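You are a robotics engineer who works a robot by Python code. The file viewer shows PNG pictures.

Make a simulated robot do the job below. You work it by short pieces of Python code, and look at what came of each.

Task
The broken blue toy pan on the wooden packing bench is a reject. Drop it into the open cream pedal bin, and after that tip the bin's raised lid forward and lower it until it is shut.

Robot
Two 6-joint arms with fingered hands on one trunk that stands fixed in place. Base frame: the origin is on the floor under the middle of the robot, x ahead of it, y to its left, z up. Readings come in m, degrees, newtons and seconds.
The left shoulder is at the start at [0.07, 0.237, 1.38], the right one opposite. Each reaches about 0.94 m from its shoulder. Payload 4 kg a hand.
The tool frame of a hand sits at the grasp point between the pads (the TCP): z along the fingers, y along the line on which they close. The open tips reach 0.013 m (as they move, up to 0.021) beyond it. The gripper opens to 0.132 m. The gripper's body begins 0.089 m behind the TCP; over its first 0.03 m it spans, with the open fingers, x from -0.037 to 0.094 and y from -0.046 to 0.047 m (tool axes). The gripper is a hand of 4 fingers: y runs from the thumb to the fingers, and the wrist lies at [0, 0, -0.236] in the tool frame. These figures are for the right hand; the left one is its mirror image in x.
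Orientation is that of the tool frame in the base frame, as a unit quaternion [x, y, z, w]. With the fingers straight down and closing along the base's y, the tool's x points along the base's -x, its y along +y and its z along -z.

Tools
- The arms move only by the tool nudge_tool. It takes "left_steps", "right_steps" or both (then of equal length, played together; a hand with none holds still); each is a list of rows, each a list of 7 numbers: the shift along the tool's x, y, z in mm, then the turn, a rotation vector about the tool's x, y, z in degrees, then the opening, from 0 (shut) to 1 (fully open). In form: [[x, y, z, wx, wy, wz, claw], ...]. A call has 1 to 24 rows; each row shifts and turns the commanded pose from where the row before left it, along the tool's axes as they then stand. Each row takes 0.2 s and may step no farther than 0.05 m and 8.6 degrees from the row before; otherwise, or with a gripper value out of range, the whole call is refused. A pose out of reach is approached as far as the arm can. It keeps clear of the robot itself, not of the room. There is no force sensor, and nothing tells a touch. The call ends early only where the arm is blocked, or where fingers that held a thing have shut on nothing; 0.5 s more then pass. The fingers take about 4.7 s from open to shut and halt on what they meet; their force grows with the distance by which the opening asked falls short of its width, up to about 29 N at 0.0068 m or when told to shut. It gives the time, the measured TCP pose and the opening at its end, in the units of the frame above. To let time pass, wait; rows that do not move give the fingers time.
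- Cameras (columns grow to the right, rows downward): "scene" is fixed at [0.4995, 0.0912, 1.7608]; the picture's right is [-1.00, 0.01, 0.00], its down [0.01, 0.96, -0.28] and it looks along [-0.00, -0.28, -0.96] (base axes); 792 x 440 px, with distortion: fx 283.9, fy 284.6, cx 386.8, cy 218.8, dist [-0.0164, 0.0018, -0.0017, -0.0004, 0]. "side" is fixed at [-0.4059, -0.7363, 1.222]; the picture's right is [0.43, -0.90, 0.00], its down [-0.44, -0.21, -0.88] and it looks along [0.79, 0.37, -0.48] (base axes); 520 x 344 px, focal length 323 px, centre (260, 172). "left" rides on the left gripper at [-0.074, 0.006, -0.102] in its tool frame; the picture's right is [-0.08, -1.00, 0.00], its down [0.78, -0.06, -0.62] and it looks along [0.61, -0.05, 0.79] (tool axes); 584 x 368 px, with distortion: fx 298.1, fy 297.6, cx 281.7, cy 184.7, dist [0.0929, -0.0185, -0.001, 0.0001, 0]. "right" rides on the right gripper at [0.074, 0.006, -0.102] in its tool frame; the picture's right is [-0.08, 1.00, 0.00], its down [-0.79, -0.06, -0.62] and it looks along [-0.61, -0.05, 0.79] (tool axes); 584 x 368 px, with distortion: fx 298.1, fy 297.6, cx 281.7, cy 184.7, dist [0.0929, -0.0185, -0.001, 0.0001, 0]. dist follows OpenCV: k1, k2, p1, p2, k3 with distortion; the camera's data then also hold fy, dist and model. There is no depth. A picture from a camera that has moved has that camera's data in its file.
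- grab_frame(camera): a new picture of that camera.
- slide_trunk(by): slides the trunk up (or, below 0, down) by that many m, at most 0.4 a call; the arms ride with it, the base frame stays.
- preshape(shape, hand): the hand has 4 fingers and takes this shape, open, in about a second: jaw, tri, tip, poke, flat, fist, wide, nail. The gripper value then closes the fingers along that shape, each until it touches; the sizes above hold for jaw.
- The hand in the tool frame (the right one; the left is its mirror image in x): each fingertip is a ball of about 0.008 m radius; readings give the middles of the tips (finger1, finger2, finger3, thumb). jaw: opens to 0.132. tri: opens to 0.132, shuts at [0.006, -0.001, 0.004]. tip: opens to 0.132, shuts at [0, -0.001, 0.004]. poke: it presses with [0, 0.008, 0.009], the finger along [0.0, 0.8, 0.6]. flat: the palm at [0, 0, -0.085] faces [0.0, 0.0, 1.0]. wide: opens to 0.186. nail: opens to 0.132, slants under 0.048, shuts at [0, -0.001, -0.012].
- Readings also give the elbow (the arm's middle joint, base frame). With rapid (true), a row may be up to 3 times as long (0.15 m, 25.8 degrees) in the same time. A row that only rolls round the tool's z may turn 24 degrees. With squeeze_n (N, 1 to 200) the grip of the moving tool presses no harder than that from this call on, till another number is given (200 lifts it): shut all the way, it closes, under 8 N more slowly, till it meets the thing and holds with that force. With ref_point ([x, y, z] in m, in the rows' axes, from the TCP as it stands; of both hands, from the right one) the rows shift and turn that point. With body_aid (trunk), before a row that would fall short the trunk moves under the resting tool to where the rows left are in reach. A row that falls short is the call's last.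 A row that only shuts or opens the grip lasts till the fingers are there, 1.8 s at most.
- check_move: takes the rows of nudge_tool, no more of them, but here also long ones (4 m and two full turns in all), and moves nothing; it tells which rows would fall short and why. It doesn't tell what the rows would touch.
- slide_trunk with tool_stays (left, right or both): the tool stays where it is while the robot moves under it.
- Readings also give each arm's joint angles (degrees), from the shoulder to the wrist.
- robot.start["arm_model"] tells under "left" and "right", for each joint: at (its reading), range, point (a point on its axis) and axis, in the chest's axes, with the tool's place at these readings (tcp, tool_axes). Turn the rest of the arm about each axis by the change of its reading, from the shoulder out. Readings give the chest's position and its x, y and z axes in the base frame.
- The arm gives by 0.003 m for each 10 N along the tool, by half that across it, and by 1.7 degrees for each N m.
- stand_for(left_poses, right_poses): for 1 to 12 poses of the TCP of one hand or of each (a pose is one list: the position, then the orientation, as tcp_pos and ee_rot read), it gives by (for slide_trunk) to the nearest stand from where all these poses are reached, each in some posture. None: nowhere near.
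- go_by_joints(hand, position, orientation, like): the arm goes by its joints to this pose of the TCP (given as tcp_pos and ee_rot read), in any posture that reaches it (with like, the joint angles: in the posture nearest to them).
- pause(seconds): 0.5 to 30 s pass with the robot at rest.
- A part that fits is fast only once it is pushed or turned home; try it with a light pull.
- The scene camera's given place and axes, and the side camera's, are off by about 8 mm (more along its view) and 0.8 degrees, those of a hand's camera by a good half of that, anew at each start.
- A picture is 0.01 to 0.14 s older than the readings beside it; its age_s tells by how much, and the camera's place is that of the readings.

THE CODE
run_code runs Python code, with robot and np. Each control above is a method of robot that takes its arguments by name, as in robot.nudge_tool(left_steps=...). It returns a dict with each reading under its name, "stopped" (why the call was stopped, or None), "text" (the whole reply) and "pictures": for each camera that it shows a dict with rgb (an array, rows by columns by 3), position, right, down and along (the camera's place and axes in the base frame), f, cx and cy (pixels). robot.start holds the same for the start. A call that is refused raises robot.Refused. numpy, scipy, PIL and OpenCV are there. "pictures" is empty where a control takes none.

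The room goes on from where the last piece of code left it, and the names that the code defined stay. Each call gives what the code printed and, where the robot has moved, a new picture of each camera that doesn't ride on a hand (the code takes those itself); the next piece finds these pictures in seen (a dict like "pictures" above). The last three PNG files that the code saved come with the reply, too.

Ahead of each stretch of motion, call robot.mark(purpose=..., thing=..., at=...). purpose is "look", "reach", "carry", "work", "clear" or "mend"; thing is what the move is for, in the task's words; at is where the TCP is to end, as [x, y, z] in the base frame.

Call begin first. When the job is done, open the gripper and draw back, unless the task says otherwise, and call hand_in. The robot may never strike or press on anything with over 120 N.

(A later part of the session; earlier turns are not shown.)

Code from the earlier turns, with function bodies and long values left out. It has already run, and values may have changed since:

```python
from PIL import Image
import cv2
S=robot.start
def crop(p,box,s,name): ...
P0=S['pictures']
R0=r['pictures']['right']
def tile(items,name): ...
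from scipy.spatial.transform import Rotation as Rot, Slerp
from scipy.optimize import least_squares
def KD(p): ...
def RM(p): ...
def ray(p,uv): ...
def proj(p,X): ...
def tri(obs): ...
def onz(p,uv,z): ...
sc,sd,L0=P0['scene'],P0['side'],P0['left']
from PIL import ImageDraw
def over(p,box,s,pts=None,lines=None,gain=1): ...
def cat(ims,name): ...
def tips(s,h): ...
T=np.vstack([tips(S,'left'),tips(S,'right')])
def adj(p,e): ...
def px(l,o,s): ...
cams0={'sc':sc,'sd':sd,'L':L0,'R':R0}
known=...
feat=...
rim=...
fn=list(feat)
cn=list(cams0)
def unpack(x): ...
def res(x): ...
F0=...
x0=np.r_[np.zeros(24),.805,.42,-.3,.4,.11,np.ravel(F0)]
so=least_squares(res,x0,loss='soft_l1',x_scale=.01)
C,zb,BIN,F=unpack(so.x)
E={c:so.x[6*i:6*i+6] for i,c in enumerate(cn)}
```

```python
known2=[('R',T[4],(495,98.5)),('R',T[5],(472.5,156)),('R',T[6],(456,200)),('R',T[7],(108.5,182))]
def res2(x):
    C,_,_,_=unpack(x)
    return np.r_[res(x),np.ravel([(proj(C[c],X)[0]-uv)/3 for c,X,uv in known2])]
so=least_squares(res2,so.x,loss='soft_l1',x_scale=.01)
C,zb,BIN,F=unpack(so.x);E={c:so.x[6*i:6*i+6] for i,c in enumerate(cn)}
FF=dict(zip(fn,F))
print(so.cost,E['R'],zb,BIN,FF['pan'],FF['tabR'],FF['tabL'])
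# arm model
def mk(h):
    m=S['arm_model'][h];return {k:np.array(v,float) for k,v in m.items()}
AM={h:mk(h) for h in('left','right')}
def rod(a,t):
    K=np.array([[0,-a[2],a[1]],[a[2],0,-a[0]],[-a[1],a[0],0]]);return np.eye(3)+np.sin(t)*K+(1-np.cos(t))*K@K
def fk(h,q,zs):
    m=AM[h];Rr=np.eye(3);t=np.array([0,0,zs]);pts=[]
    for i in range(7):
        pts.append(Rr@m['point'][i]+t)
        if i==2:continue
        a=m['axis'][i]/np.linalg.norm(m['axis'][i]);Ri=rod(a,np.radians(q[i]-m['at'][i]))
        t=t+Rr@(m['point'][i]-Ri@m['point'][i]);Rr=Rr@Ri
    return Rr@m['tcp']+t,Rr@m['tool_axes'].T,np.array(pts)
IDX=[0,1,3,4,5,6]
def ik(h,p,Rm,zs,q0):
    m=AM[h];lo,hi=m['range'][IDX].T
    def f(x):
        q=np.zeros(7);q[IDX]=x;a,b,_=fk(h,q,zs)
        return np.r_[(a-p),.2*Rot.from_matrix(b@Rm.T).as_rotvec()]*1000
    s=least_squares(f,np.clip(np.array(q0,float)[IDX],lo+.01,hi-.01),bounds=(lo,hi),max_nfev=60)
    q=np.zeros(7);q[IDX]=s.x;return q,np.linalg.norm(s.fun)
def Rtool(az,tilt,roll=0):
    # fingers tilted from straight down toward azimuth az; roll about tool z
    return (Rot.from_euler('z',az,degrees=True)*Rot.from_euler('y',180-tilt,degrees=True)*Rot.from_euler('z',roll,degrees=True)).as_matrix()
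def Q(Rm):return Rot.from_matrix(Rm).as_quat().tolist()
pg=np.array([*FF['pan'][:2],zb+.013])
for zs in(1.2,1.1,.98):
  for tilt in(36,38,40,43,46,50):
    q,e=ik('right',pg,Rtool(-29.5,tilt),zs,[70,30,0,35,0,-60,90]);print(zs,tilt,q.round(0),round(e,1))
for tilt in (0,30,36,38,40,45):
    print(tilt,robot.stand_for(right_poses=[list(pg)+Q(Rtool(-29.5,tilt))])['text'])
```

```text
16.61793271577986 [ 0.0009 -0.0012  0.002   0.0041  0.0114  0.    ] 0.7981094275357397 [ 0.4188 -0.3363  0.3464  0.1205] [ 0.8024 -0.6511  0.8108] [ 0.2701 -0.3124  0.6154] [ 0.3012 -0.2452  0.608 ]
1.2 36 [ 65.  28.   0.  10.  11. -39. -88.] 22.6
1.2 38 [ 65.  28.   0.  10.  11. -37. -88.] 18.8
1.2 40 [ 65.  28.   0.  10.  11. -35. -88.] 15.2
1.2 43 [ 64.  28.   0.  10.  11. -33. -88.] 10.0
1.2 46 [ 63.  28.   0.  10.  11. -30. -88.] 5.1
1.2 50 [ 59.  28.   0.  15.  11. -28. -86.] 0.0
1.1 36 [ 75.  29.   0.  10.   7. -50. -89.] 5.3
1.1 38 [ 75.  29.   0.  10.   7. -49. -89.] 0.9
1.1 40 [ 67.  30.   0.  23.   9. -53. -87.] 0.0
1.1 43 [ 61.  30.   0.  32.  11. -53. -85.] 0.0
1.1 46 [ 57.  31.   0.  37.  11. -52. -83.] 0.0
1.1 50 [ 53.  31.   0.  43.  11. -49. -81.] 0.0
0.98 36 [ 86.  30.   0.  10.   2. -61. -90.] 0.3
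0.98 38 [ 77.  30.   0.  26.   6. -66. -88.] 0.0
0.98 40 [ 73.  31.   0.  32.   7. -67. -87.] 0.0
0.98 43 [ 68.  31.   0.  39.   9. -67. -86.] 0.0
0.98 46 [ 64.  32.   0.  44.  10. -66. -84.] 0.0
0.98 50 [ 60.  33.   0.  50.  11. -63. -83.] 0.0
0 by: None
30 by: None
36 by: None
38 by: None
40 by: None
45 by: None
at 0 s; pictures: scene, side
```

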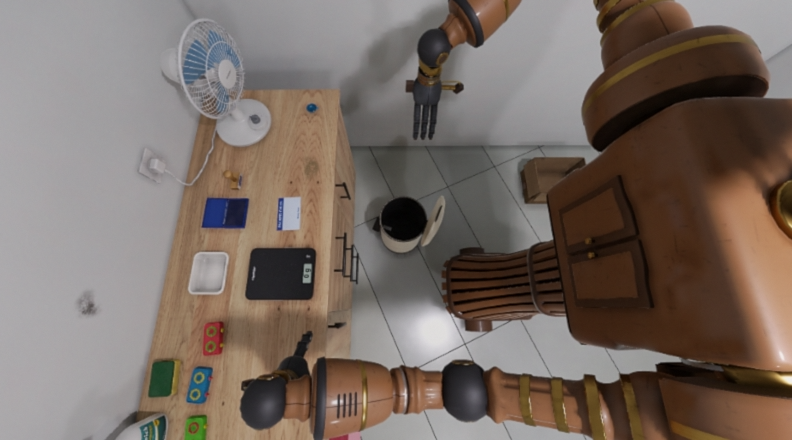

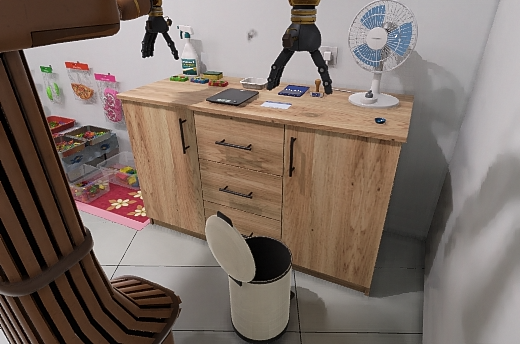

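```python
for tilt in (48,50,55,60,70,80):
    print(tilt,robot.stand_for(right_poses=[list(pg)+Q(Rtool(-29.5,tilt))])['text'],robot.stand_for(right_poses=[list(pg)+Q(Rtool(-29.5,tilt,180))])['text'])
for z in (.6,.5,.42,.36):
    print('bin',z,robot.stand_for(right_poses=[[.42,-.336,z]+Q(Rtool(-24,0))])['text'])
def row(p0,R0_,p1,R1,g):
    return [*(R0_.T@(np.array(p1)-p0)*1000),*np.degrees(Rot.from_matrix(R0_.T@R1).as_rotvec()),g]
pr=np.array(S['right_tcp_pos']);Rr=Rot.from_quat(S['right_ee_rot']).as_matrix()
for tilt in(40,50):
    print(robot.check_move(right_steps=[row(pr,Rr,pg,Rtool(-29.5,tilt),1)])['text'])
```

```text
48 by: -0.4 by: -0.4
50 by: -0.4 by: -0.4
55 by: -0.4 by: -0.4
60 by: -0.4 by: -0.4
70 by: -0.5 by: -0.5
80 by: -0.5 by: -0.5
bin 0.6 by: -0.2
bin 0.5 by: -0.3
bin 0.42 by: -0.3
bin 0.36 by: -0.4
right hand would fall short: row 1 (row 1: joint 1 at its end (1 is at the shoulder); short by 0.299 m and 30.0 degrees; the last pose is in reach with the trunk moved by -0.25 m; with body_aid the robot looks for a place from which the rows are in reach)
right fingertips at the last pose, as now bent (base frame): [[0.826, -0.58, 0.792], [0.842, -0.589, 0.807], [0.857, -0.598, 0.822], [0.768, -0.718, 0.808]]
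right hand would fall short: row 1 (row 1: joint 1 at its end (1 is at the shoulder); short by 0.294 m and 35.0 degrees; the last pose is in reach with the trunk moved by -0.2 m; with body_aid the robot looks for a place from which the rows are in reach)
right fingertips at the last pose, as now bent (base frame): [[0.83, -0.582, 0.79], [0.842, -0.589, 0.808], [0.855, -0.597, 0.825], [0.768, -0.719, 0.808]]
at 0 s; pictures: scene, side
```

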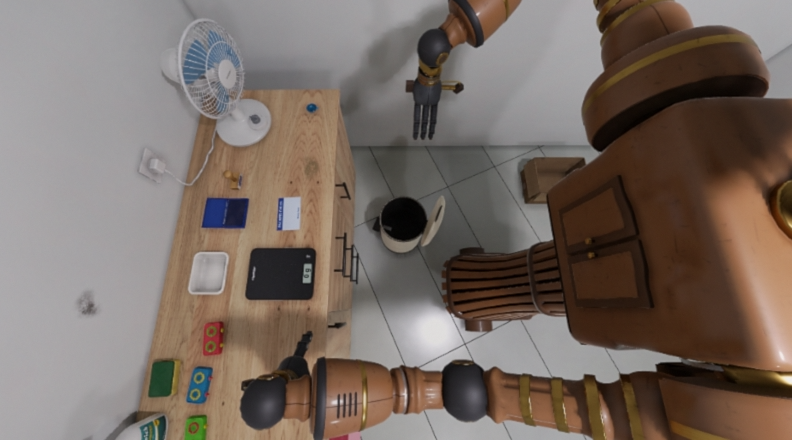

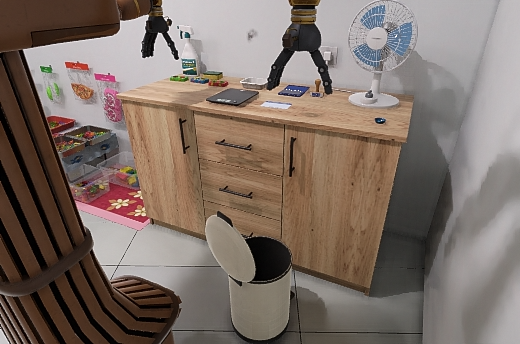

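```python
def frame(az):
    a=np.radians(az);return np.array([np.cos(a),np.sin(a),0]),np.array([-np.sin(a),np.cos(a),0])
def lidpts(P,loc,ang=None):
    # P: az, hinge back, hinge dz, angle ; loc: (f,a,z) in shut position rel. to rim centre
    az,hb,hz,an=P[:4];an=an if ang is None else ang
    f,a=frame(az);c=np.array(BIN[:3]);H=c-hb*f+[0,0,hz]
    X=c+np.atleast_2d(loc)@np.array([f,a,[0,0,1]])
    return H+(X-H)@rod(a,-np.radians(an)).T
th=np.linspace(0,2*np.pi,73)
def circ(r,z):return np.c_[r*np.cos(th),r*np.sin(th),th*0+z]
sil={'sc':px([(925,125),(962,200),(955,300),(925,430),(870,560),(780,695),(690,742),(672,690),(700,570),(760,415),(820,275),(880,165)],(365,185),12),
'sd':px([(150,120),(105,145),(82,230),(95,330),(140,435),(200,520),(265,595),(330,640),(400,658),(460,640),(488,560),(470,450),(430,365),(370,280),(310,212)],(195,200),8),
'L':px([(205,680),(225,638),(265,622),(520,755),(660,895),(700,965),(724,1030),(700,1060)],(390,55),6)}
def hull(p,P):
    X=np.vstack([lidpts(P,circ(P[4],0.001)),lidpts(P,circ(P[4],P[5])),lidpts(P,circ(P[4]*.72,P[6]))])
    u=proj(p,X);return cv2.convexHull((u*100).astype(np.float32))
def rl(P):
    o=[]
    for c,us in sil.items():
        h=hull(C[c],P);o+=[cv2.pointPolygonTest(h,tuple(u*100),True)/100/.5 for u in us]
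    for n,sg in(('tabR',-1),('tabL',1)):
        X=lidpts(P,[P[7],sg*P[8],P[9]])
        for c,uv in feat[n][0]:o+=list((proj(C[c],X)[0]-uv)/.7)
    o+=[(P[1]-.128)/.006,(P[2]-.003)/.005,(P[5]-.012)/.005]
    return np.array(o)
s=least_squares(rl,[-24,.128,.003,95,.124,.012,.025,.14,.036,.005],x_scale=[1,.002,.002,1,.002,.002,.002,.002,.002,.002],diff_step=3e-3)
LP=s.x;print(LP,s.cost)
def lidlines(P,ang=None):
    return [lidpts(P,circ(P[4],0.001),ang),lidpts(P,circ(P[4],P[5]),ang),circ(BIN[3],0)+BIN[:3],lidpts(P,[[.118,-P[8],P[9]],[P[7],-P[8],P[9]],[P[7],P[8],P[9]],[.118,P[8],P[9]]],ang),lidpts(P,[[-P[1],-.04,P[2]],[-P[1],.04,P[2]]],ang)]
cat([over(C['sc'],(365,185,455,260),9,lines=lidlines(LP),gain=1.6),over(C['sd'],(195,200,305,300),7,lines=lidlines(LP),gain=1.6)],'a.png')
cat([over(C['sd'],(205,203,245,238),20,gain=1.8),over(C['L'],(480,215,520,250),20,gain=1.8)],'b.png')
```

```text
[-21.7769   0.1244   0.0033  94.3843   0.1249   0.0133   0.0348   0.1406   0.0352   0.0055] 24.574950985872597
at 0 s; pictures: a.png, b.png
```

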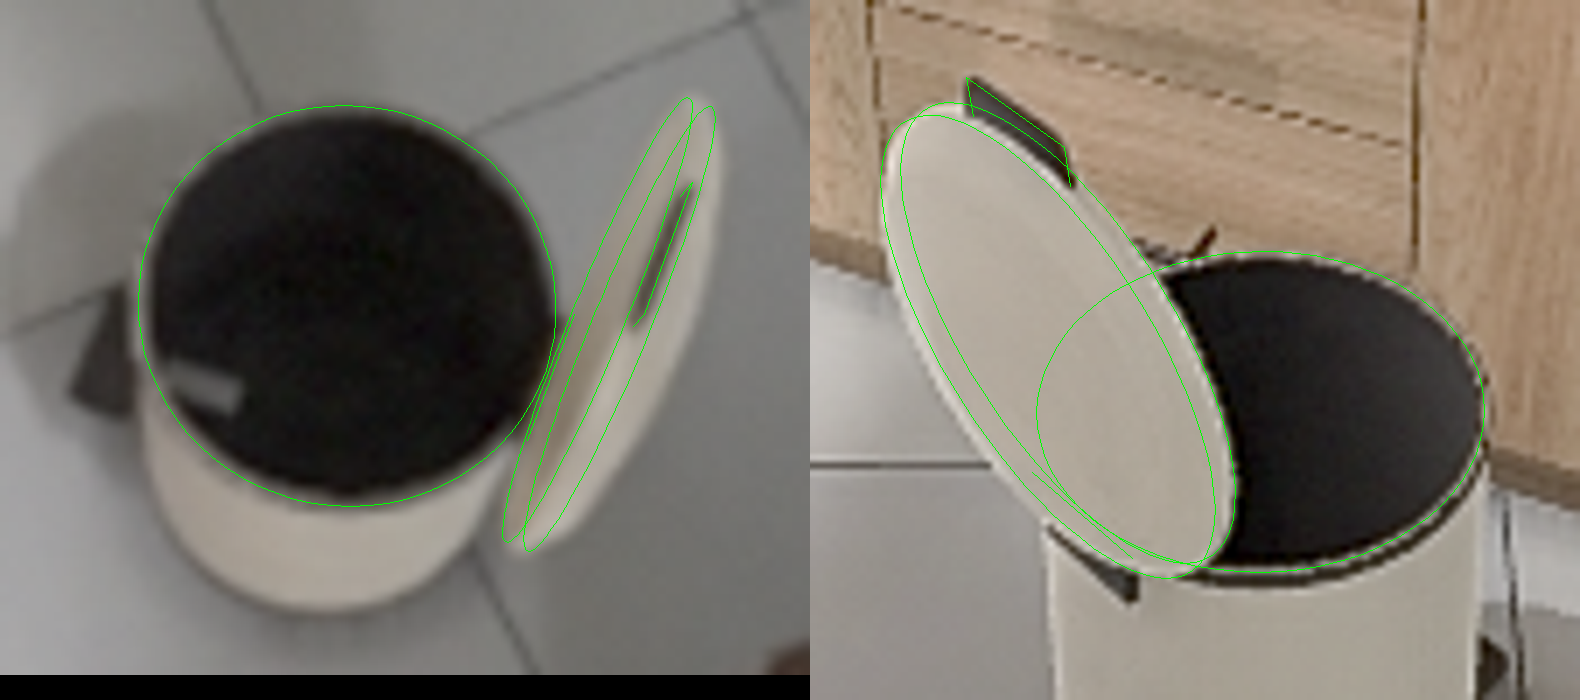

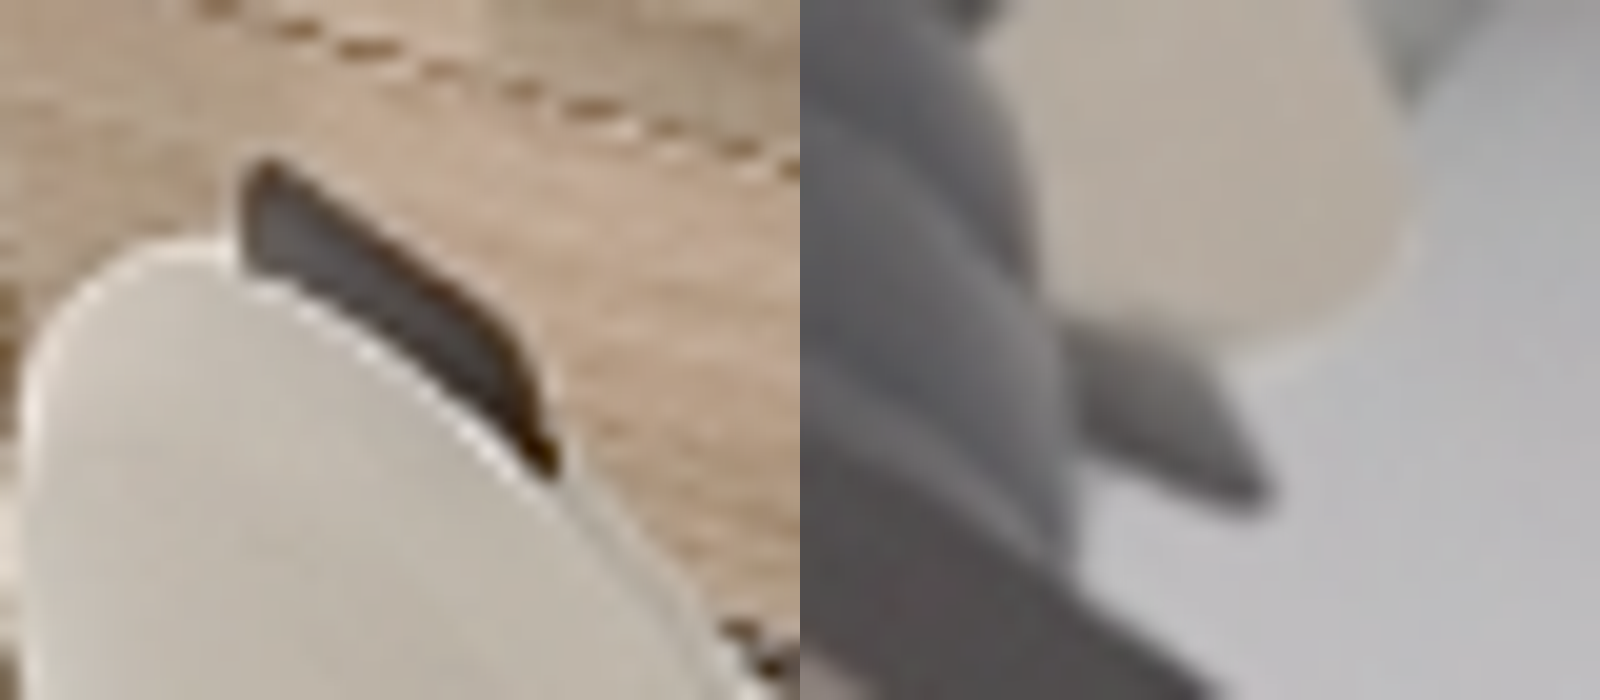

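```python
def lidR(P,ang,psi,sig):
    f,a=frame(P[0]);n=np.array([0,0,1.]);ps,sg=np.radians([psi,sig])
    h=np.cos(ps)*a-np.sin(ps)*f
    z=np.cos(sg)*h-np.sin(sg)*n;y=np.sin(sg)*h+np.cos(sg)*n
    return rod(a,-np.radians(ang))@np.c_[np.cross(y,z),y,z]
for az in(-50,-40,-29.5,-20,-10):
  for zs,back in((1.38,.18),(1.02,.18),(1.02,0)):
    Rm=Rtool(az,41);q,e=ik('right',pg-back*Rm[:,2],Rm,zs,[70,30,0,45,0,-60,-90]);print(az,zs,back,q.round(0),round(e,1))
print('drop')
for az in(-30,30,68):
  for zs,z in((1.02,.85),(1.02,.62),(.82,.42)):
    q,e=ik('right',np.array([.44,-.345,z]),Rtool(az,0),zs,[20,30,0,90,0,-60,-90]);print(az,zs,z,q.round(0),round(e,1))
for p0,p1,s1 in((90,10,30),(60,10,30),(40,10,30)):
  q=[0,30,0,110,0,-90,0];print(p0,p1,s1)
  for u in np.linspace(0,1,6):
    an=94.4*(1-u);q,e=ik('right',lidpts(LP,[.136,-.025,.005],an)[0],lidR(LP,an,p0+(p1-p0)*u,s1*u),.82,q);print(round(an),q.round(0),round(e,1),fk('right',q,.82)[2][3].round(2))
```

```text
-50 1.38 0.18 [ 36.  21.   0.  57. -10. -63. -46.] 0.0
-50 1.02 0.18 [  63.   25.    0.   72.   -9. -101.  -63.] 0.0
-50 1.02 0 [ 76.  25.   0.  22. -13. -62. -60.] 0.0
-40 1.38 0.18 [ 30.  26.   0.  63.   1. -60. -57.] 0.0
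-40 1.02 0.18 [  59.   31.    0.   78.    4. -101.  -70.] 0.0
-40 1.02 0 [ 70.  28.   0.  32.  -2. -64. -73.] 0.0
-29.5 1.38 0.18 [ 27.  32.   0.  65.  15. -56. -70.] 0.0
-29.5 1.02 0.18 [ 56.  38.   0.  79.  18. -98. -77.] 0.0
-29.5 1.02 0 [ 68.  31.   0.  34.   9. -64. -86.] 0.0
-20 1.38 0.18 [ 25.  37.   0.  63.  29. -52. -84.] 0.0
-20 1.02 0.18 [ 55.  44.   0.  78.  30. -95. -84.] 0.0
-20 1.02 0 [ 69.  33.   0.  32.  18. -63. -99.] 0.0
-10 1.38 0.18 [  26.   40.    0.   57.   44.  -50. -104.] 0.0
-10 1.02 0.18 [ 56.  49.   0.  73.  40. -92. -96.] 0.0
-10 1.02 0 [  73.   34.    0.   23.   26.  -61. -115.] 0.0
drop
-30 1.02 0.85 [  24.   62.    0.  129.   84. -115.  -17.] 42.3
-30 1.02 0.62 [   4.   32.    0.  118.   37. -115.  -43.] 10.3
-30 0.82 0.42 [   4.   32.    0.  118.   37. -115.  -43.] 10.3
30 1.02 0.85 [  24.   62.    0.  129.   84. -115.  -77.] 42.4
30 1.02 0.62 [   4.   32.    0.  118.   37. -115. -103.] 10.3
30 0.82 0.42 [   4.   32.    0.  118.   37. -115. -103.] 10.3
68 1.02 0.85 [  24.   62.    0.  129.   84. -115. -115.] 42.4
68 1.02 0.62 [   4.   32.    0.  118.   37. -115. -141.] 10.3
68 0.82 0.42 [   4.   32.    0.  118.   37. -115. -141.] 10.3
90 10 30
94 [  14.   70.    0.  144.   97. -115.  -99.] 50.4 [ 0.13 -0.57  0.71]
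76 [   2.   90.    0.  131.  106.  -84. -116.] 16.0 [ 0.1  -0.6   0.82]
57 [   5.   71.    0.  108.  109.  -92. -124.] 0.0 [ 0.11 -0.58  0.71]
38 [  15.   52.    0.   84.  103. -102. -122.] 0.0 [ 0.16 -0.52  0.62]
19 [  19.   43.    0.   63.   99. -101. -117.] 0.0 [ 0.19 -0.48  0.58]
0 [  22.   38.    0.   48.   93.  -95. -107.] 0.0 [ 0.2  -0.46  0.57]
60 10 30
94 [   4.   90.    0.  144.  104.  -81. -108.] 88.0 [ 0.1  -0.6   0.82]
76 [  -5.   90.    0.  119.  122.  -74. -132.] 66.4 [ 0.1  -0.6   0.82]
57 [ -17.   90.    0.  103.  139.  -66. -145.] 18.2 [ 0.1  -0.6   0.81]
38 [   4.   59.    0.   87.  117.  -86. -124.] 0.0 [ 0.11 -0.54  0.64]
19 [  14.   46.    0.   67.  105.  -93. -115.] 0.0 [ 0.16 -0.49  0.58]
0 [  22.   38.    0.   48.   93.  -95. -107.] 0.0 [ 0.2  -0.46  0.57]
40 10 30
94 [  -1.   90.    0.  139.  111.  -70. -121.] 132.9 [ 0.1  -0.6   0.82]
76 [ -16.   90.    0.  108.  144.  -69. -159.] 88.4 [ 0.1  -0.6   0.81]
57 [ -23.   90.    0.   99.  155.  -63. -158.] 31.5 [ 0.1  -0.6   0.81]
38 [  -5.   64.    0.   89.  127.  -74. -127.] 0.0 [ 0.09 -0.56  0.66]
19 [  11.   47.    0.   70.  108.  -88. -113.] 0.0 [ 0.15 -0.5   0.59]
0 [  22.   38.    0.   48.   93.  -95. -107.] 0.0 [ 0.2  -0.46  0.57]
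at 0 s; pictures: none, as the robot has not moved
```

```python
q4s=np.linspace(10.5,144,300);SH=AM['right']['point'][1]
def fkfull(q):
    m=AM['right'];Rr=np.eye(3)
    for i in(0,1,3):
        a=m['axis'][i]/np.linalg.norm(m['axis'][i]);Rr=Rr@rod(a,np.radians(q[i]-m['at'][i]))
    return Rr@m['axis'][4]
tabW=np.array([fk('right',[0,0,0,a,0,0,0],0)[2][5]-SH for a in q4s]);tabA=np.array([fkfull([0,0,0,a,0,0,0]) for a in q4s]);tabD=np.linalg.norm(tabW,axis=1)
def arm(p,z,zs,br=0):
    W=p-.2363*z-SH-[0,0,zs];d=np.linalg.norm(W)
    if not tabD[-1]<d<tabD[0]:return None
    i=np.argmin(abs(tabD-d));w,u=tabW[i,0],-tabW[i,2]
    if abs(W[1])>=u:return None
    q2=np.arcsin(-W[1]/u);q2=np.pi-q2 if br else q2
    q1=np.arctan2(W[2],W[0])-np.arctan2(-u*np.cos(q2),w)
    ax=rod(np.array([0,-1,0]),q1)@rod(np.array([-1,0,0]),q2)@tabA[i]
    return np.degrees(q1),np.degrees(q2),q4s[i],np.degrees(np.arccos(np.clip(ax@z,-1,1)))
print(arm(pg,Rtool(-29.5,41)[:,2],1.02))
for zs in(.86,.9,.94,.98,1.02):
    print('zs',zs)
    for sig in(-20,0,20,30,40,50,60):
        line=''
        for an in(94,75,55,35,15,0):
            p=lidpts(LP,[.136,-.025,.005],an)[0]
            for psi in range(-20,161,15):
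                a=arm(p,lidR(LP,an,psi,sig)[:,2],zs)
                line+='.' if a is None else ('#' if a[3]<110 and a[1]<78 and 22<a[2]<140 else ('+' if a[3]<115 else '-'))
            line+='  '
        print('%4d'%sig,line)
```

```text
(np.float64(67.80082720795819), np.float64(30.892215819857896), np.float64(34.163879598662206), np.float64(63.66279016044931))
zs 0.86
 -20 #.......-----  ##+..#-------  ###+---------  #+-..........  .............  .............  
   0 ...........##  #......-----+  #####+-------  ####---------  ##...........  #............  
  20 .............  ........---##  .....+#-----+  #####--------  ####........-  ##...........  
  30 .............  ..........+##  ......#-----#  ######-------  ####+--..----  ###..........  
  40 +............  ............+  .......+----#  ..+###------+  #####--------  ####........#  
  50 #............  .............  .......#---+#  ...####-----+  #####+-------  #####......++  
  60 #+...........  .............  .......+---##  ...+###+----+  ######+-----+  #######++++++  
zs 0.9
 -20 #.......-----  ####+#-------  ###+---------  +............  .............  .............  
   0 #.........+##  #+.....------  #####+-------  ####---------  #............  .............  
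  20 #............  #.......---##  #....##-----+  #####--------  ###+........+  #+...........  
  30 #............  ..........+##  +.....#-----#  ######------+  #####......-+  ##...........  
  40 #............  ...........+#  ......#+---+#  ######+-----+  #####+------+  ###..........  
  50 ##...........  ............+  .......#---##  #######-----#  ######+-----+  ####........#  
  60 ###.........+  #............  .......##-+##  ########---+#  #######+---+#  ######+..####  
zs 0.94
 -20 ##.....#-----  ######-------  +++----------  .............  .............  .............  
   0 #+........###  ##.....------  ######-------  ###+--.....--  .............  .............  
  20 #+..........#  #......#---##  ###+###-----#  #####+-------  ###..........  #............  
  30 ##..........#  #........-###  ##...##-----#  ######------+  ####........#  ##...........  
  40 ##..........#  #.........+##  #.....##---##  #######-----#  #######..#+##  ##...........  
  50 ###.........#  #..........+#  #.....##+-+##  #######+---+#  #######++++##  ###.........+  
  60 ####+......##  ##..........#  #.....#######  ########+++##  #############  #####......##  
zs 0.98
 -20 ###....#-----  ######-------  -------------  .............  .............  .............  
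   0 ##.......-###  ###...#------  ######-------  ##+..........  .............  .............  
  20 ##........+##  ##.....#--+##  #######-----#  #####+------+  ##...........  .............  
  30 ##+.......+##  ##.....+--###  #######+---+#  ######+-----#  ###..........  #............  
  40 ###.......+##  ##.......+###  ##+..###---##  #######+---+#  #####......##  ##...........  
  50 #####.....+##  ##........+##  ##...####+###  ########+++##  #############  ##+..........  
  60 #####+...+###  ###.......+##  ###.+########  #############  #############  ####........#  
zs 1.02
 -20 ###+...#-----  -#####-------  ..-----------  .............  .............  .............  
   0 ###......-###  #######------  ######-------  .............  .............  .............  
  20 ###.......###  ###....#--###  #######-----#  ######+----+#  #............  .............  
  30 ###+......###  ###....#+####  ########---##  #######+---+#  ##...........  .............  
  40 #####+...+###  ###....++####  ########+-###  ########+++##  ####........#  #............  
  50 ######+.+####  ###+..+++####  #############  #############  #######..####  #+...........  
  60 #############  ######+++####  #############  #############  #############  ##...........
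at 0 s; pictures: none, as the robot has not moved
```

```python
for zs in(.98,.94):
 for (p0,s0),(pm,sm),(p1,s1) in(((-8,30),(-8,30),(-10,40)),((-15,30),(-15,30),(-10,35))):
  q=[-20,50,0,110,-30,90,30];print(zs,p0,s0,p1,s1)
  for u in np.linspace(0,1,9):
    an=94.4*(1-u);ps=np.interp(u,[0,.5,1],[p0,pm,p1]);sg=np.interp(u,[0,.5,1],[s0,sm,s1])
    q,e=ik('right',lidpts(LP,[.134,-.018,.005],an)[0],lidR(LP,an,ps,sg),zs,q);k=fk('right',q,zs)[2];print(round(an),q.round(0),round(e,1),k[3].round(2),k[5].round(2))
for az,tilt in((-15,42),(-12,42),(-12,43),(-8,44)):
  for zs,back in((1.38,.18),(.98,.18),(.98,0)):
    Rm=Rtool(az,tilt);q,e=ik('right',pg-back*Rm[:,2],Rm,zs,[60,35,0,45,-145,60,80]);print(az,tilt,zs,back,q.round(0),round(e,1))
```

```text
0.98 -8 30 -10 40
94 [-59.  48.   0. 108.   9.  57. -74.] 0.0 [-0.12 -0.5   0.83] [ 0.09 -0.44  0.57]
83 [-57.  56.   0. 110.  19.  48. -66.] 0.0 [-0.08 -0.53  0.85] [ 0.14 -0.46  0.59]
71 [-52.  60.   0. 108.  19.  40. -50.] 0.0 [-0.05 -0.55  0.84] [ 0.19 -0.48  0.61]
59 [-42.  58.   0. 103.   1.  34. -20.] 0.0 [-0.03 -0.54  0.82] [ 0.24 -0.5   0.61]
47 [-29.  51.   0.  95. -28.  36.  16.] 0.0 [-0.01 -0.52  0.77] [ 0.28 -0.52  0.6 ]
35 [-19.  45.   0.  86. -52.  42.  43.] 0.0 [ 0.02 -0.49  0.73] [ 0.33 -0.53  0.59]
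24 [ -8.  40.   0.  75. -69.  51.  61.] 0.0 [ 0.06 -0.46  0.7 ] [ 0.37 -0.54  0.57]
12 [  3.  34.   0.  60. -82.  60.  69.] 0.0 [ 0.12 -0.44  0.69] [ 0.41 -0.55  0.54]
0 [ 18.  29.   0.  37. -92.  68.  70.] 0.0 [ 0.19 -0.41  0.69] [ 0.44 -0.56  0.5 ]
0.98 -15 30 -10 35
94 [-55.  42.   0. 104.   4.  63. -66.] 0.0 [-0.13 -0.47  0.8 ] [ 0.1  -0.44  0.55]
83 [-53.  48.   0. 106.  11.  53. -57.] 0.0 [-0.1  -0.5   0.81] [ 0.14 -0.46  0.57]
71 [-48.  52.   0. 105.  13.  44. -43.] 0.0 [-0.07 -0.52  0.81] [ 0.18 -0.47  0.58]
59 [-40.  52.   0. 101.   2.  37. -20.] 0.0 [-0.05 -0.52  0.79] [ 0.23 -0.49  0.59]
47 [-30.  48.   0.  94. -21.  36.  10.] 0.0 [-0.02 -0.5   0.76] [ 0.27 -0.51  0.58]
35 [-20.  44.   0.  85. -45.  40.  39.] 0.0 [ 0.01 -0.49  0.73] [ 0.32 -0.53  0.57]
24 [ -8.  39.   0.  73. -63.  50.  57.] 0.0 [ 0.06 -0.46  0.7 ] [ 0.36 -0.54  0.55]
12 [  4.  34.   0.  56. -76.  61.  65.] 0.0 [ 0.12 -0.44  0.69] [ 0.4  -0.56  0.52]
0 [ 23.  29.   0.  25. -87.  71.  60.] 0.0 [ 0.22 -0.41  0.7 ] [ 0.43 -0.57  0.49]
0.94 -8 30 -10 40
94 [-66.  58.   0. 115.  23.  58. -85.] 4.0 [-0.09 -0.54  0.83] [ 0.1  -0.44  0.56]
83 [-66.  71.   0. 116.  39.  54. -81.] 4.9 [-0.03 -0.57  0.86] [ 0.14 -0.46  0.59]
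71 [-66.  83.   0. 114.  53.  52. -75.] 1.8 [ 0.04 -0.59  0.89] [ 0.19 -0.48  0.6 ]
59 [-52.  74.   0. 109.  34.  36. -44.] 0.0 [ 0.01 -0.58  0.86] [ 0.24 -0.5   0.61]
47 [-35.  62.   0. 101. -12.  31.   8.] 0.0 [-0.   -0.55  0.78] [ 0.28 -0.52  0.6 ]
35 [-23.  52.   0.  93. -47.  37.  46.] 0.0 [ 0.01 -0.52  0.73] [ 0.33 -0.53  0.59]
24 [-11.  45.   0.  83. -68.  48.  66.] 0.0 [ 0.05 -0.49  0.68] [ 0.37 -0.54  0.57]
12 [ -0.  38.   0.  69. -81.  59.  77.] 0.0 [ 0.1  -0.46  0.66] [ 0.41 -0.55  0.54]
0 [ 11.  33.   0.  52. -92.  69.  80.] 0.0 [ 0.16 -0.43  0.65] [ 0.44 -0.56  0.5 ]
0.94 -15 30 -10 35
94 [-61.  51.   0. 112.  16.  61. -75.] 0.0 [-0.11 -0.52  0.81] [ 0.1  -0.44  0.55]
83 [-61.  61.   0. 113.  29.  54. -70.] 0.0 [-0.07 -0.55  0.83] [ 0.14 -0.46  0.57]
71 [-57.  66.   0. 112.  35.  47. -59.] 0.0 [-0.03 -0.56  0.83] [ 0.18 -0.47  0.58]
59 [-48.  64.   0. 108.  25.  36. -36.] 0.0 [-0.02 -0.56  0.81] [ 0.23 -0.49  0.59]
47 [-36.  57.   0. 101.  -5.  31.   2.] 0.0 [-0.02 -0.54  0.77] [ 0.27 -0.51  0.58]
35 [-24.  51.   0.  93. -40.  35.  40.] 0.0 [ 0.01 -0.51  0.72] [ 0.32 -0.53  0.57]
24 [-12.  44.   0.  81. -62.  46.  63.] 0.0 [ 0.05 -0.48  0.68] [ 0.36 -0.54  0.55]
12 [ -0.  38.   0.  67. -75.  59.  72.] 0.0 [ 0.1  -0.46  0.66] [ 0.4  -0.56  0.52]
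0 [ 13.  32.   0.  46. -86.  70.  73.] 0.0 [ 0.17 -0.43  0.65] [ 0.43 -0.57  0.49]
-15 42 1.38 0.18 [  24.   39.    0.   62. -143.   49.   87.] 0.0
-15 42 0.98 0.18 [  60.   46.    0.   75. -146.   96.   89.] 0.0
-15 42 0.98 0 [  72.   34.    0.   32. -159.   66.   74.] 0.0
-12 42 1.38 0.18 [  24.   40.    0.   60. -138.   49.   81.] 0.0
-12 42 0.98 0.18 [  60.   47.    0.   73. -143.   96.   86.] 0.0
-12 42 0.98 0 [  73.   35.    0.   30. -156.   66.   70.] 0.0
-12 43 1.38 0.18 [  23.   40.    0.   61. -138.   47.   81.] 0.0
-12 43 0.98 0.18 [  58.   48.    0.   75. -142.   94.   87.] 0.0
-12 43 0.98 0 [  71.   35.    0.   32. -155.   66.   71.] 0.0
-8 44 1.38 0.18 [  23.   42.    0.   58. -130.   46.   72.] 0.0
-8 44 0.98 0.18 [  57.   51.    0.   74. -136.   92.   83.] 0.0
-8 44 0.98 0 [  72.   36.    0.   31. -151.   65.   65.] 0.0
at 0 s; pictures: none, as the robot has not moved
```

```python
st=dict(S)
def upd(r):
    global st
    st.update({k:v for k,v in r.items() if k!='pictures'});return r
def pose(h): return np.array(st[h+'_tcp_pos'],float),Rot.from_quat(st[h+'_ee_rot']).as_matrix()
def ease(n):
    u=np.arange(1,n+1)/n;return .35*u+.65*(3*u*u-2*u**3)
def rows_of(h,poses):
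    p,Rm=pose(h);o=[]
    for p1,R1,g in poses:
        o.append([float(v) for v in row(p,Rm,p1,R1,g)]);p,Rm=np.array(p1),R1
    return o
def line(h,p1,R1,g,n,g0=None):
    p,Rm=pose(h);sl=Slerp([0,1],Rot.from_matrix([Rm,R1]));g0=g if g0 is None else g0
    return [(p+(np.array(p1)-p)*u,sl(min(u,1)).as_matrix(),g0+(g-g0)*(i+1)/n) for i,u in enumerate(ease(n))]
pl=[.50,.25,.88]
rows=rows_of('left',line('left',pl,pose('left')[1],1,7))
c=robot.check_move(left_steps=rows);print(c['text'],c.keys())
if 'would fall short' not in c['text']:
    robot.mark(purpose='clear',thing='left hand, off the packing bench before the trunk sinks',at=pl)
    r=upd(robot.nudge_tool(left_steps=rows));print(r['stopped'])
    RG=Rtool(-12,42.5)
    robot.mark(purpose='reach',thing='broken blue toy pan',at=pg.tolist())
    r=upd(robot.preshape(shape='tip',hand='right'));print(r['text'])
    p=robot.grab_frame(camera='right')['pictures']['right'];crop(p,(0,0,584,368),2,'a.png')
    p=robot.grab_frame(camera='side')['pictures']['side'];cat([over(adj(p,E['sd']),(235,5,355,110),9,tips(st,'right'),gain=1.6)],'b.png')
```

```text
every row is in reach
left fingertips at the last pose, as now bent (base frame): [[0.523, 0.324, 0.876], [0.5, 0.324, 0.876], [0.477, 0.324, 0.876], [0.5, 0.174, 0.877]] dict_keys(['stopped', 'text', 'every row is in reach', 'left fingertips at the last pose, as now bent (base frame)', 'pictures'])
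None
time: 2.7
left_tcp_pos: [0.5001, 0.2497, 0.8809]
left_ee_rot: [0.0, 1.0, -0.001, 0.0]
left_gripper_width: 0.1318
left_shape: jaw
left_fingertips: [[-0.0232, 0.0738, 0.0054], [-0.0003, 0.0739, 0.0046], [0.0225, 0.0737, 0.0049], [0.0001, -0.0757, 0.0048]]
left_joint angles: [10.9, 2.3, 0.0, 98.4, 2.4, -109.3, 90.4]
left_elbow: [0.168, 0.2525, 1.0318]
right_tcp_pos: [0.3941, -0.4686, 1.0084]
right_ee_rot: [0.0, 1.0, 0.0, 0.0]
right_gripper_width: 0.1319
right_shape: tip
right_fingertips: [[0.0229, 0.101, -0.0098], [0.0006, 0.0744, 0.0043], [-0.0232, 0.1009, -0.0097], [0.0002, -0.0765, 0.0043]]
right_joint angles: [-25.7, 94.7, 0.0, 116.6, -98.0, 65.1, 119.4]
right_elbow: [0.1114, -0.5953, 1.3933]
trunk travel left (down, up): [-0.862, 0.078]
chest position: [0.001, -0.0018, 1.3793]
chest axes: [[1.0, -0.0003, -0.0004], [0.0003, 1.0, 0.0001], [0.0004, -0.0001, 1.0]]
at 3 s; pictures: scene, side, a.png, b.png
```

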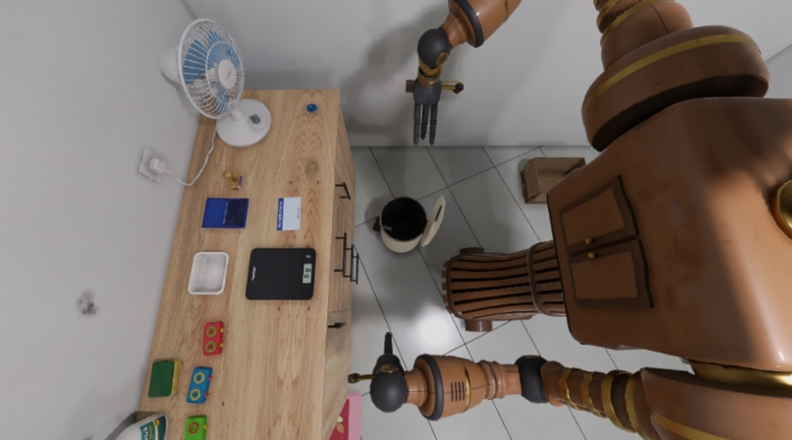

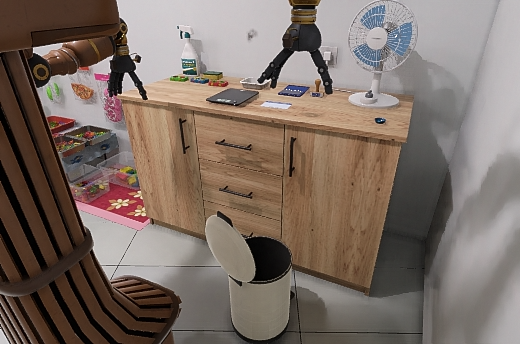

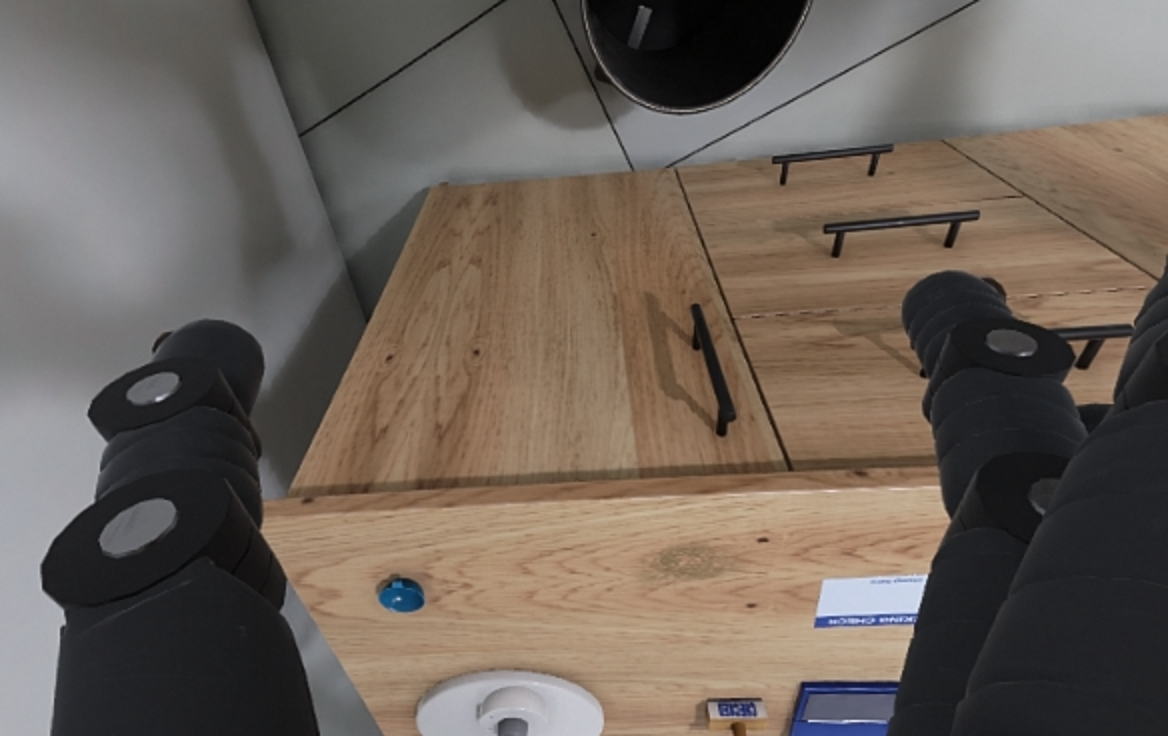

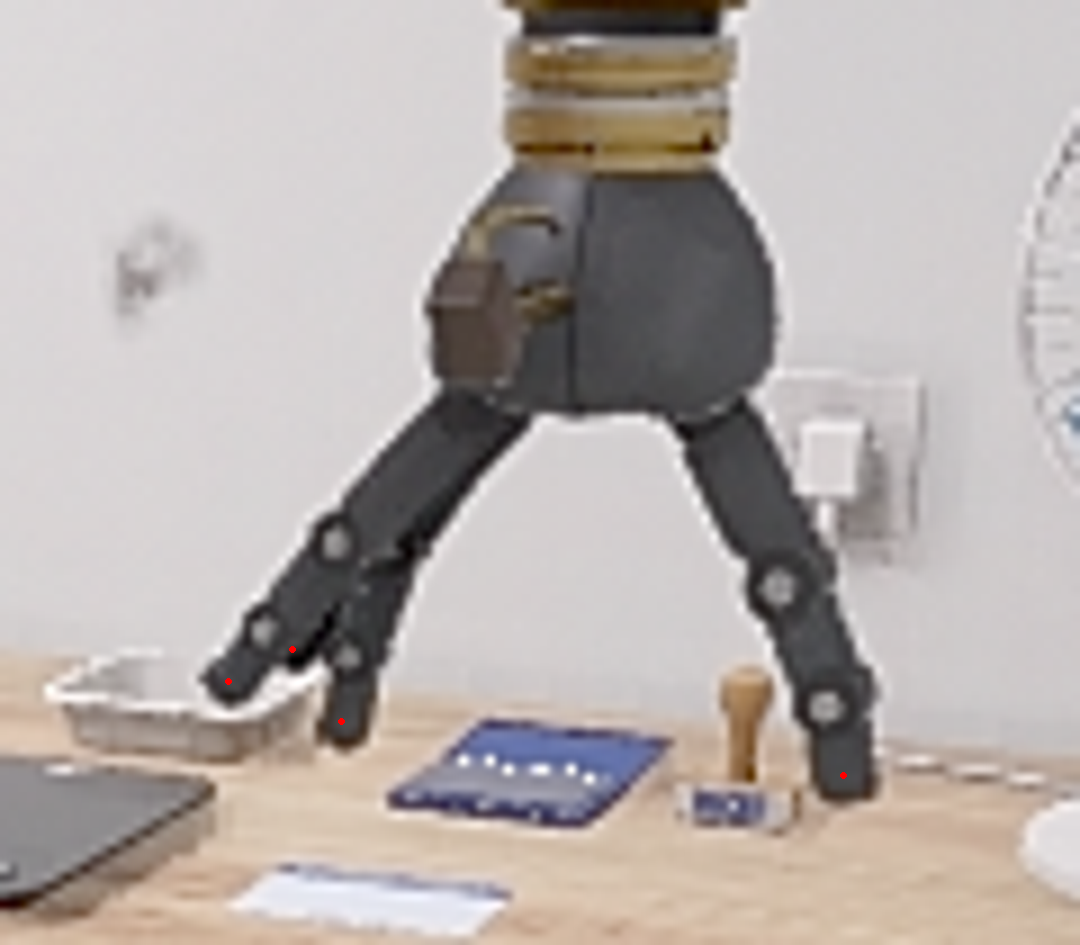

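```python
def RGf(az,tilt,rl): return rod(frame(az)[0],np.radians(rl))@Rtool(az,tilt)
RG=RGf(-14,42,2)
for zs,back in((1.38,.17),(.98,.17),(.98,0)):
    q,e=ik('right',pg-back*RG[:,2],RG,zs,[60,35,0,45,-145,60,80]);print(zs,back,q.round(0),round(e,1))
pm=pg-.17*RG[:,2]
qm,_=ik('right',pm,RG,1.38,[24,40,0,60,-138,49,81])
q0=np.array(st['right_joint angles'])
for u in np.linspace(0,1,6):print(fk('right',q0+(qm-q0)*u,1.379)[0])
robot.mark(purpose='reach',thing='broken blue toy pan',at=pg.tolist())
r=upd(robot.go_by_joints(hand='right',position=pm.tolist(),orientation=Q(RG),like=qm.tolist()));print(r['text'])
H1=robot.grab_frame(camera='right')['pictures']['right'];cat([over(adj(H1,E['R']),(0,0,584,368),2,[FF['pan']])],'a.png')
```

```text
1.38 0.17 [  26.   39.    0.   56. -138.   48.   81.] 0.0
0.98 0.17 [  60.   47.    0.   72. -144.   94.   88.] 0.0
0.98 0 [  73.   35.    0.   30. -156.   66.   73.] 0.0
[ 0.3938 -0.4688  1.0082]
[ 0.4831 -0.5421  1.0221]
[ 0.5437 -0.6106  1.0266]
[ 0.589  -0.6564  1.0104]
[ 0.6347 -0.6649  0.9757]
[ 0.6909 -0.6279  0.9364]
time: 6.2
left_tcp_pos: [0.5, 0.2489, 0.88]
left_ee_rot: [-0.001, 1.0, -0.001, 0.0]
left_gripper_width: 0.1318
left_shape: jaw
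left_fingertips: [[-0.0232, 0.0738, 0.0054], [-0.0003, 0.0739, 0.0046], [0.0225, 0.0737, 0.0049], [0.0001, -0.0757, 0.0048]]
left_joint angles: [10.9, 2.3, 0.0, 98.4, 2.4, -109.2, 90.4]
left_elbow: [0.168, 0.2525, 1.0318]
right_tcp_pos: [0.6918, -0.6274, 0.9369]
right_ee_rot: [0.12, 0.926, -0.03, 0.356]
right_gripper_width: 0.1318
right_shape: tip
right_fingertips: [[0.0227, 0.1028, -0.0123], [0.0006, 0.0744, 0.0043], [-0.0223, 0.1023, -0.0127], [0.0002, -0.0765, 0.0043]]
right_joint angles: [26.5, 38.6, 0.0, 56.6, -139.0, 47.9, 82.1]
right_elbow: [0.2239, -0.4574, 1.1439]
trunk travel left (down, up): [-0.862, 0.078]
chest position: [-0.0008, 0.0006, 1.3798]
chest axes: [[1.0, 0.0013, 0.0], [-0.0013, 1.0, 0.0001], [0.0, -0.0001, 1.0]]
at 6 s; pictures: scene, side, a.png
```

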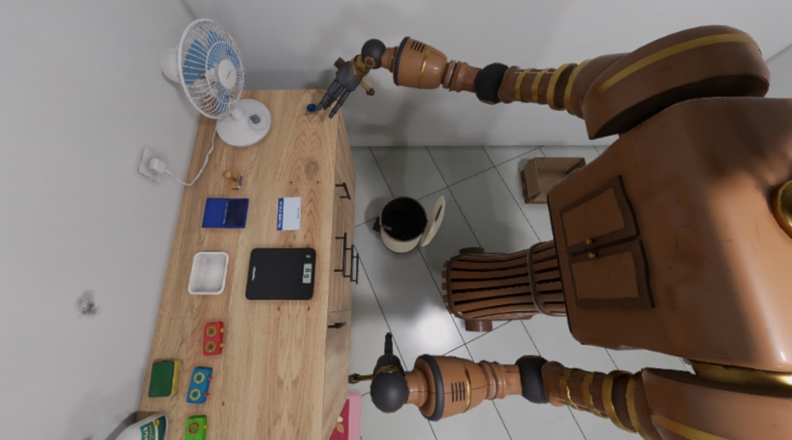

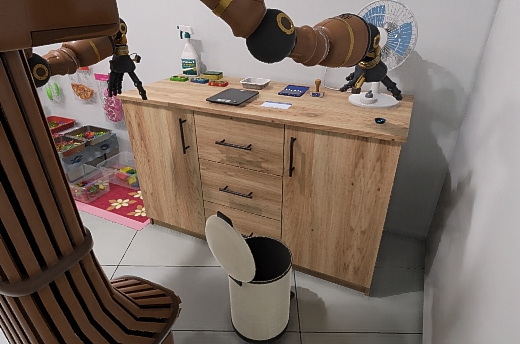

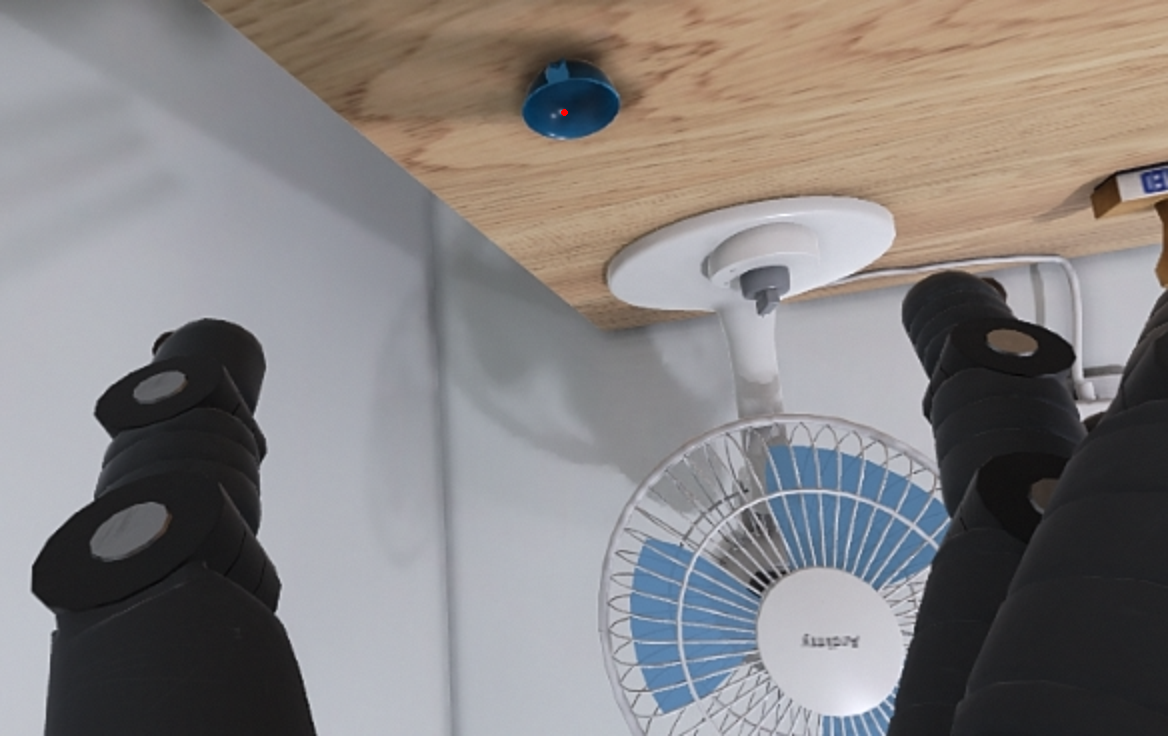

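```python
r=upd(robot.slide_trunk(by=-0.4,tool_stays='right'));print(r['stopped'],r['text'])
H2=robot.grab_frame(camera='right')['pictures']['right'];cat([over(adj(H2,E['R']),(245,15,325,85),12,[FF['pan']],gain=1.4)],'a.png')
```

```text
None time: 12.7
left_tcp_pos: [0.5016, 0.251, 0.4807]
left_ee_rot: [0.0, 1.0, -0.001, 0.0]
left_gripper_width: 0.1318
left_shape: jaw
left_fingertips: [[-0.0232, 0.0738, 0.0054], [-0.0003, 0.0739, 0.0046], [0.0225, 0.0737, 0.0049], [0.0001, -0.0757, 0.0048]]
left_joint angles: [10.9, 2.4, 0.0, 98.3, 2.5, -109.2, 90.4]
left_elbow: [0.1684, 0.2496, 0.6345]
right_tcp_pos: [0.6913, -0.6283, 0.9373]
right_ee_rot: [0.122, 0.926, -0.031, 0.356]
right_gripper_width: 0.1318
right_shape: tip
right_fingertips: [[0.0227, 0.1028, -0.0123], [0.0006, 0.0744, 0.0043], [-0.0223, 0.1023, -0.0127], [0.0002, -0.0765, 0.0043]]
right_joint angles: [60.5, 46.4, 0.0, 71.9, -144.6, 94.6, 88.0]
right_elbow: [0.3009, -0.4951, 0.8852]
trunk travel left (down, up): [-0.462, 0.478]
chest position: [0.0009, -0.0003, 0.9803]
chest axes: [[1.0, 0.0001, -0.0002], [-0.0001, 1.0, 0.0001], [0.0002, -0.0001, 1.0]]
at 13 s; pictures: scene, side, a.png
```

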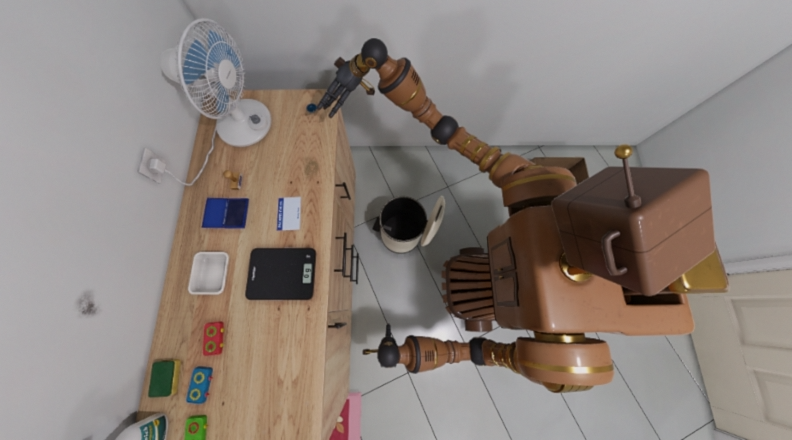

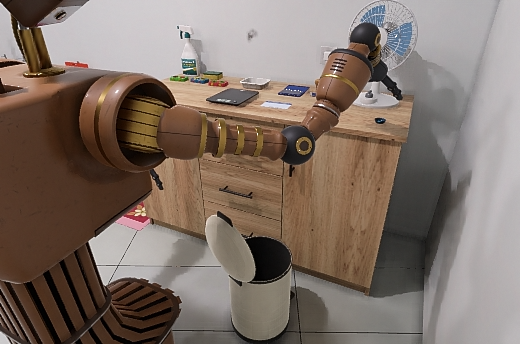

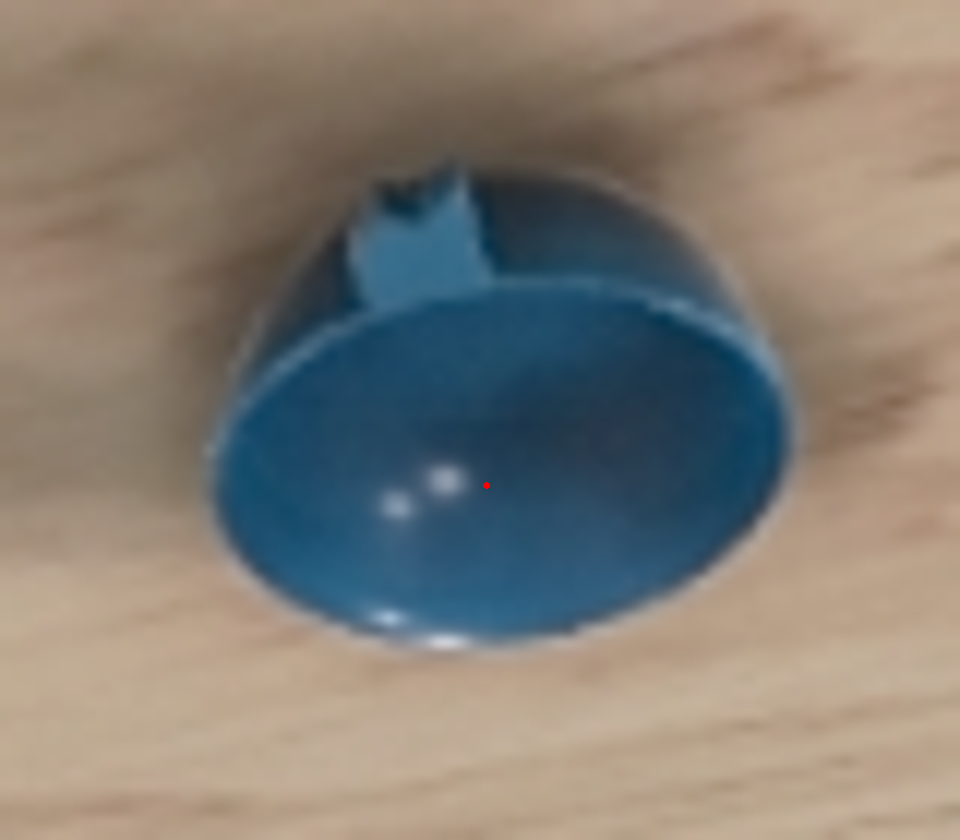

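```python
def go(poses,check=True,**k):
    rows=rows_of('right',poses)
    if check:
        c=robot.check_move(right_steps=rows)
        if 'would fall short' in c['text']: print(c['text']);return None
    r=upd(robot.nudge_tool(right_steps=rows,**k))
    print('stopped',r['stopped'],'t',r['time'],r['right_tcp_pos'],'aim',np.round(poses[-1][0],4),'w',r['right_gripper_width'],r['right_joint angles'],r['chest position'])
    if r['stopped']:print(r['text'])
    return r
def hand():return robot.grab_frame(camera='right')['pictures']['right']
go(line('right',pg-.045*RG[:,2]+[0,.001,0],RG,.56,8,g0=.9))
print(tips(st,'right'),st['right_fingertips'])
H3=hand();cat([over(adj(H3,E['R']),(0,0,584,368),2,np.vstack([FF['pan'],tips(st,'right')]),gain=1.3)],'a.png')
cat([over(adj(H3,E['R']),(220,70,340,170),9,[FF['pan']],gain=1.4)],'b.png')
```

```text
stopped None t 14.8 [0.7739, -0.6411, 0.8452] aim [ 0.7729 -0.644   0.8445] w 0.0718 [65.4, 37.9, 0.0, 48.1, -152.3, 76.6, 78.6] [0.0011, -0.0004, 0.9803]
[[ 0.7746 -0.5375  0.8423]
 [ 0.7863 -0.604   0.843 ]
 [ 0.8076 -0.5454  0.8721]
 [ 0.7652 -0.6884  0.8407]] [[0.0225, 0.1005, -0.0112], [0.0001, 0.0389, 0.0048], [-0.0226, 0.1019, -0.0107], [-0.0004, -0.0481, 0.004]]
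at 15 s; pictures: scene, side, a.png, b.png
```

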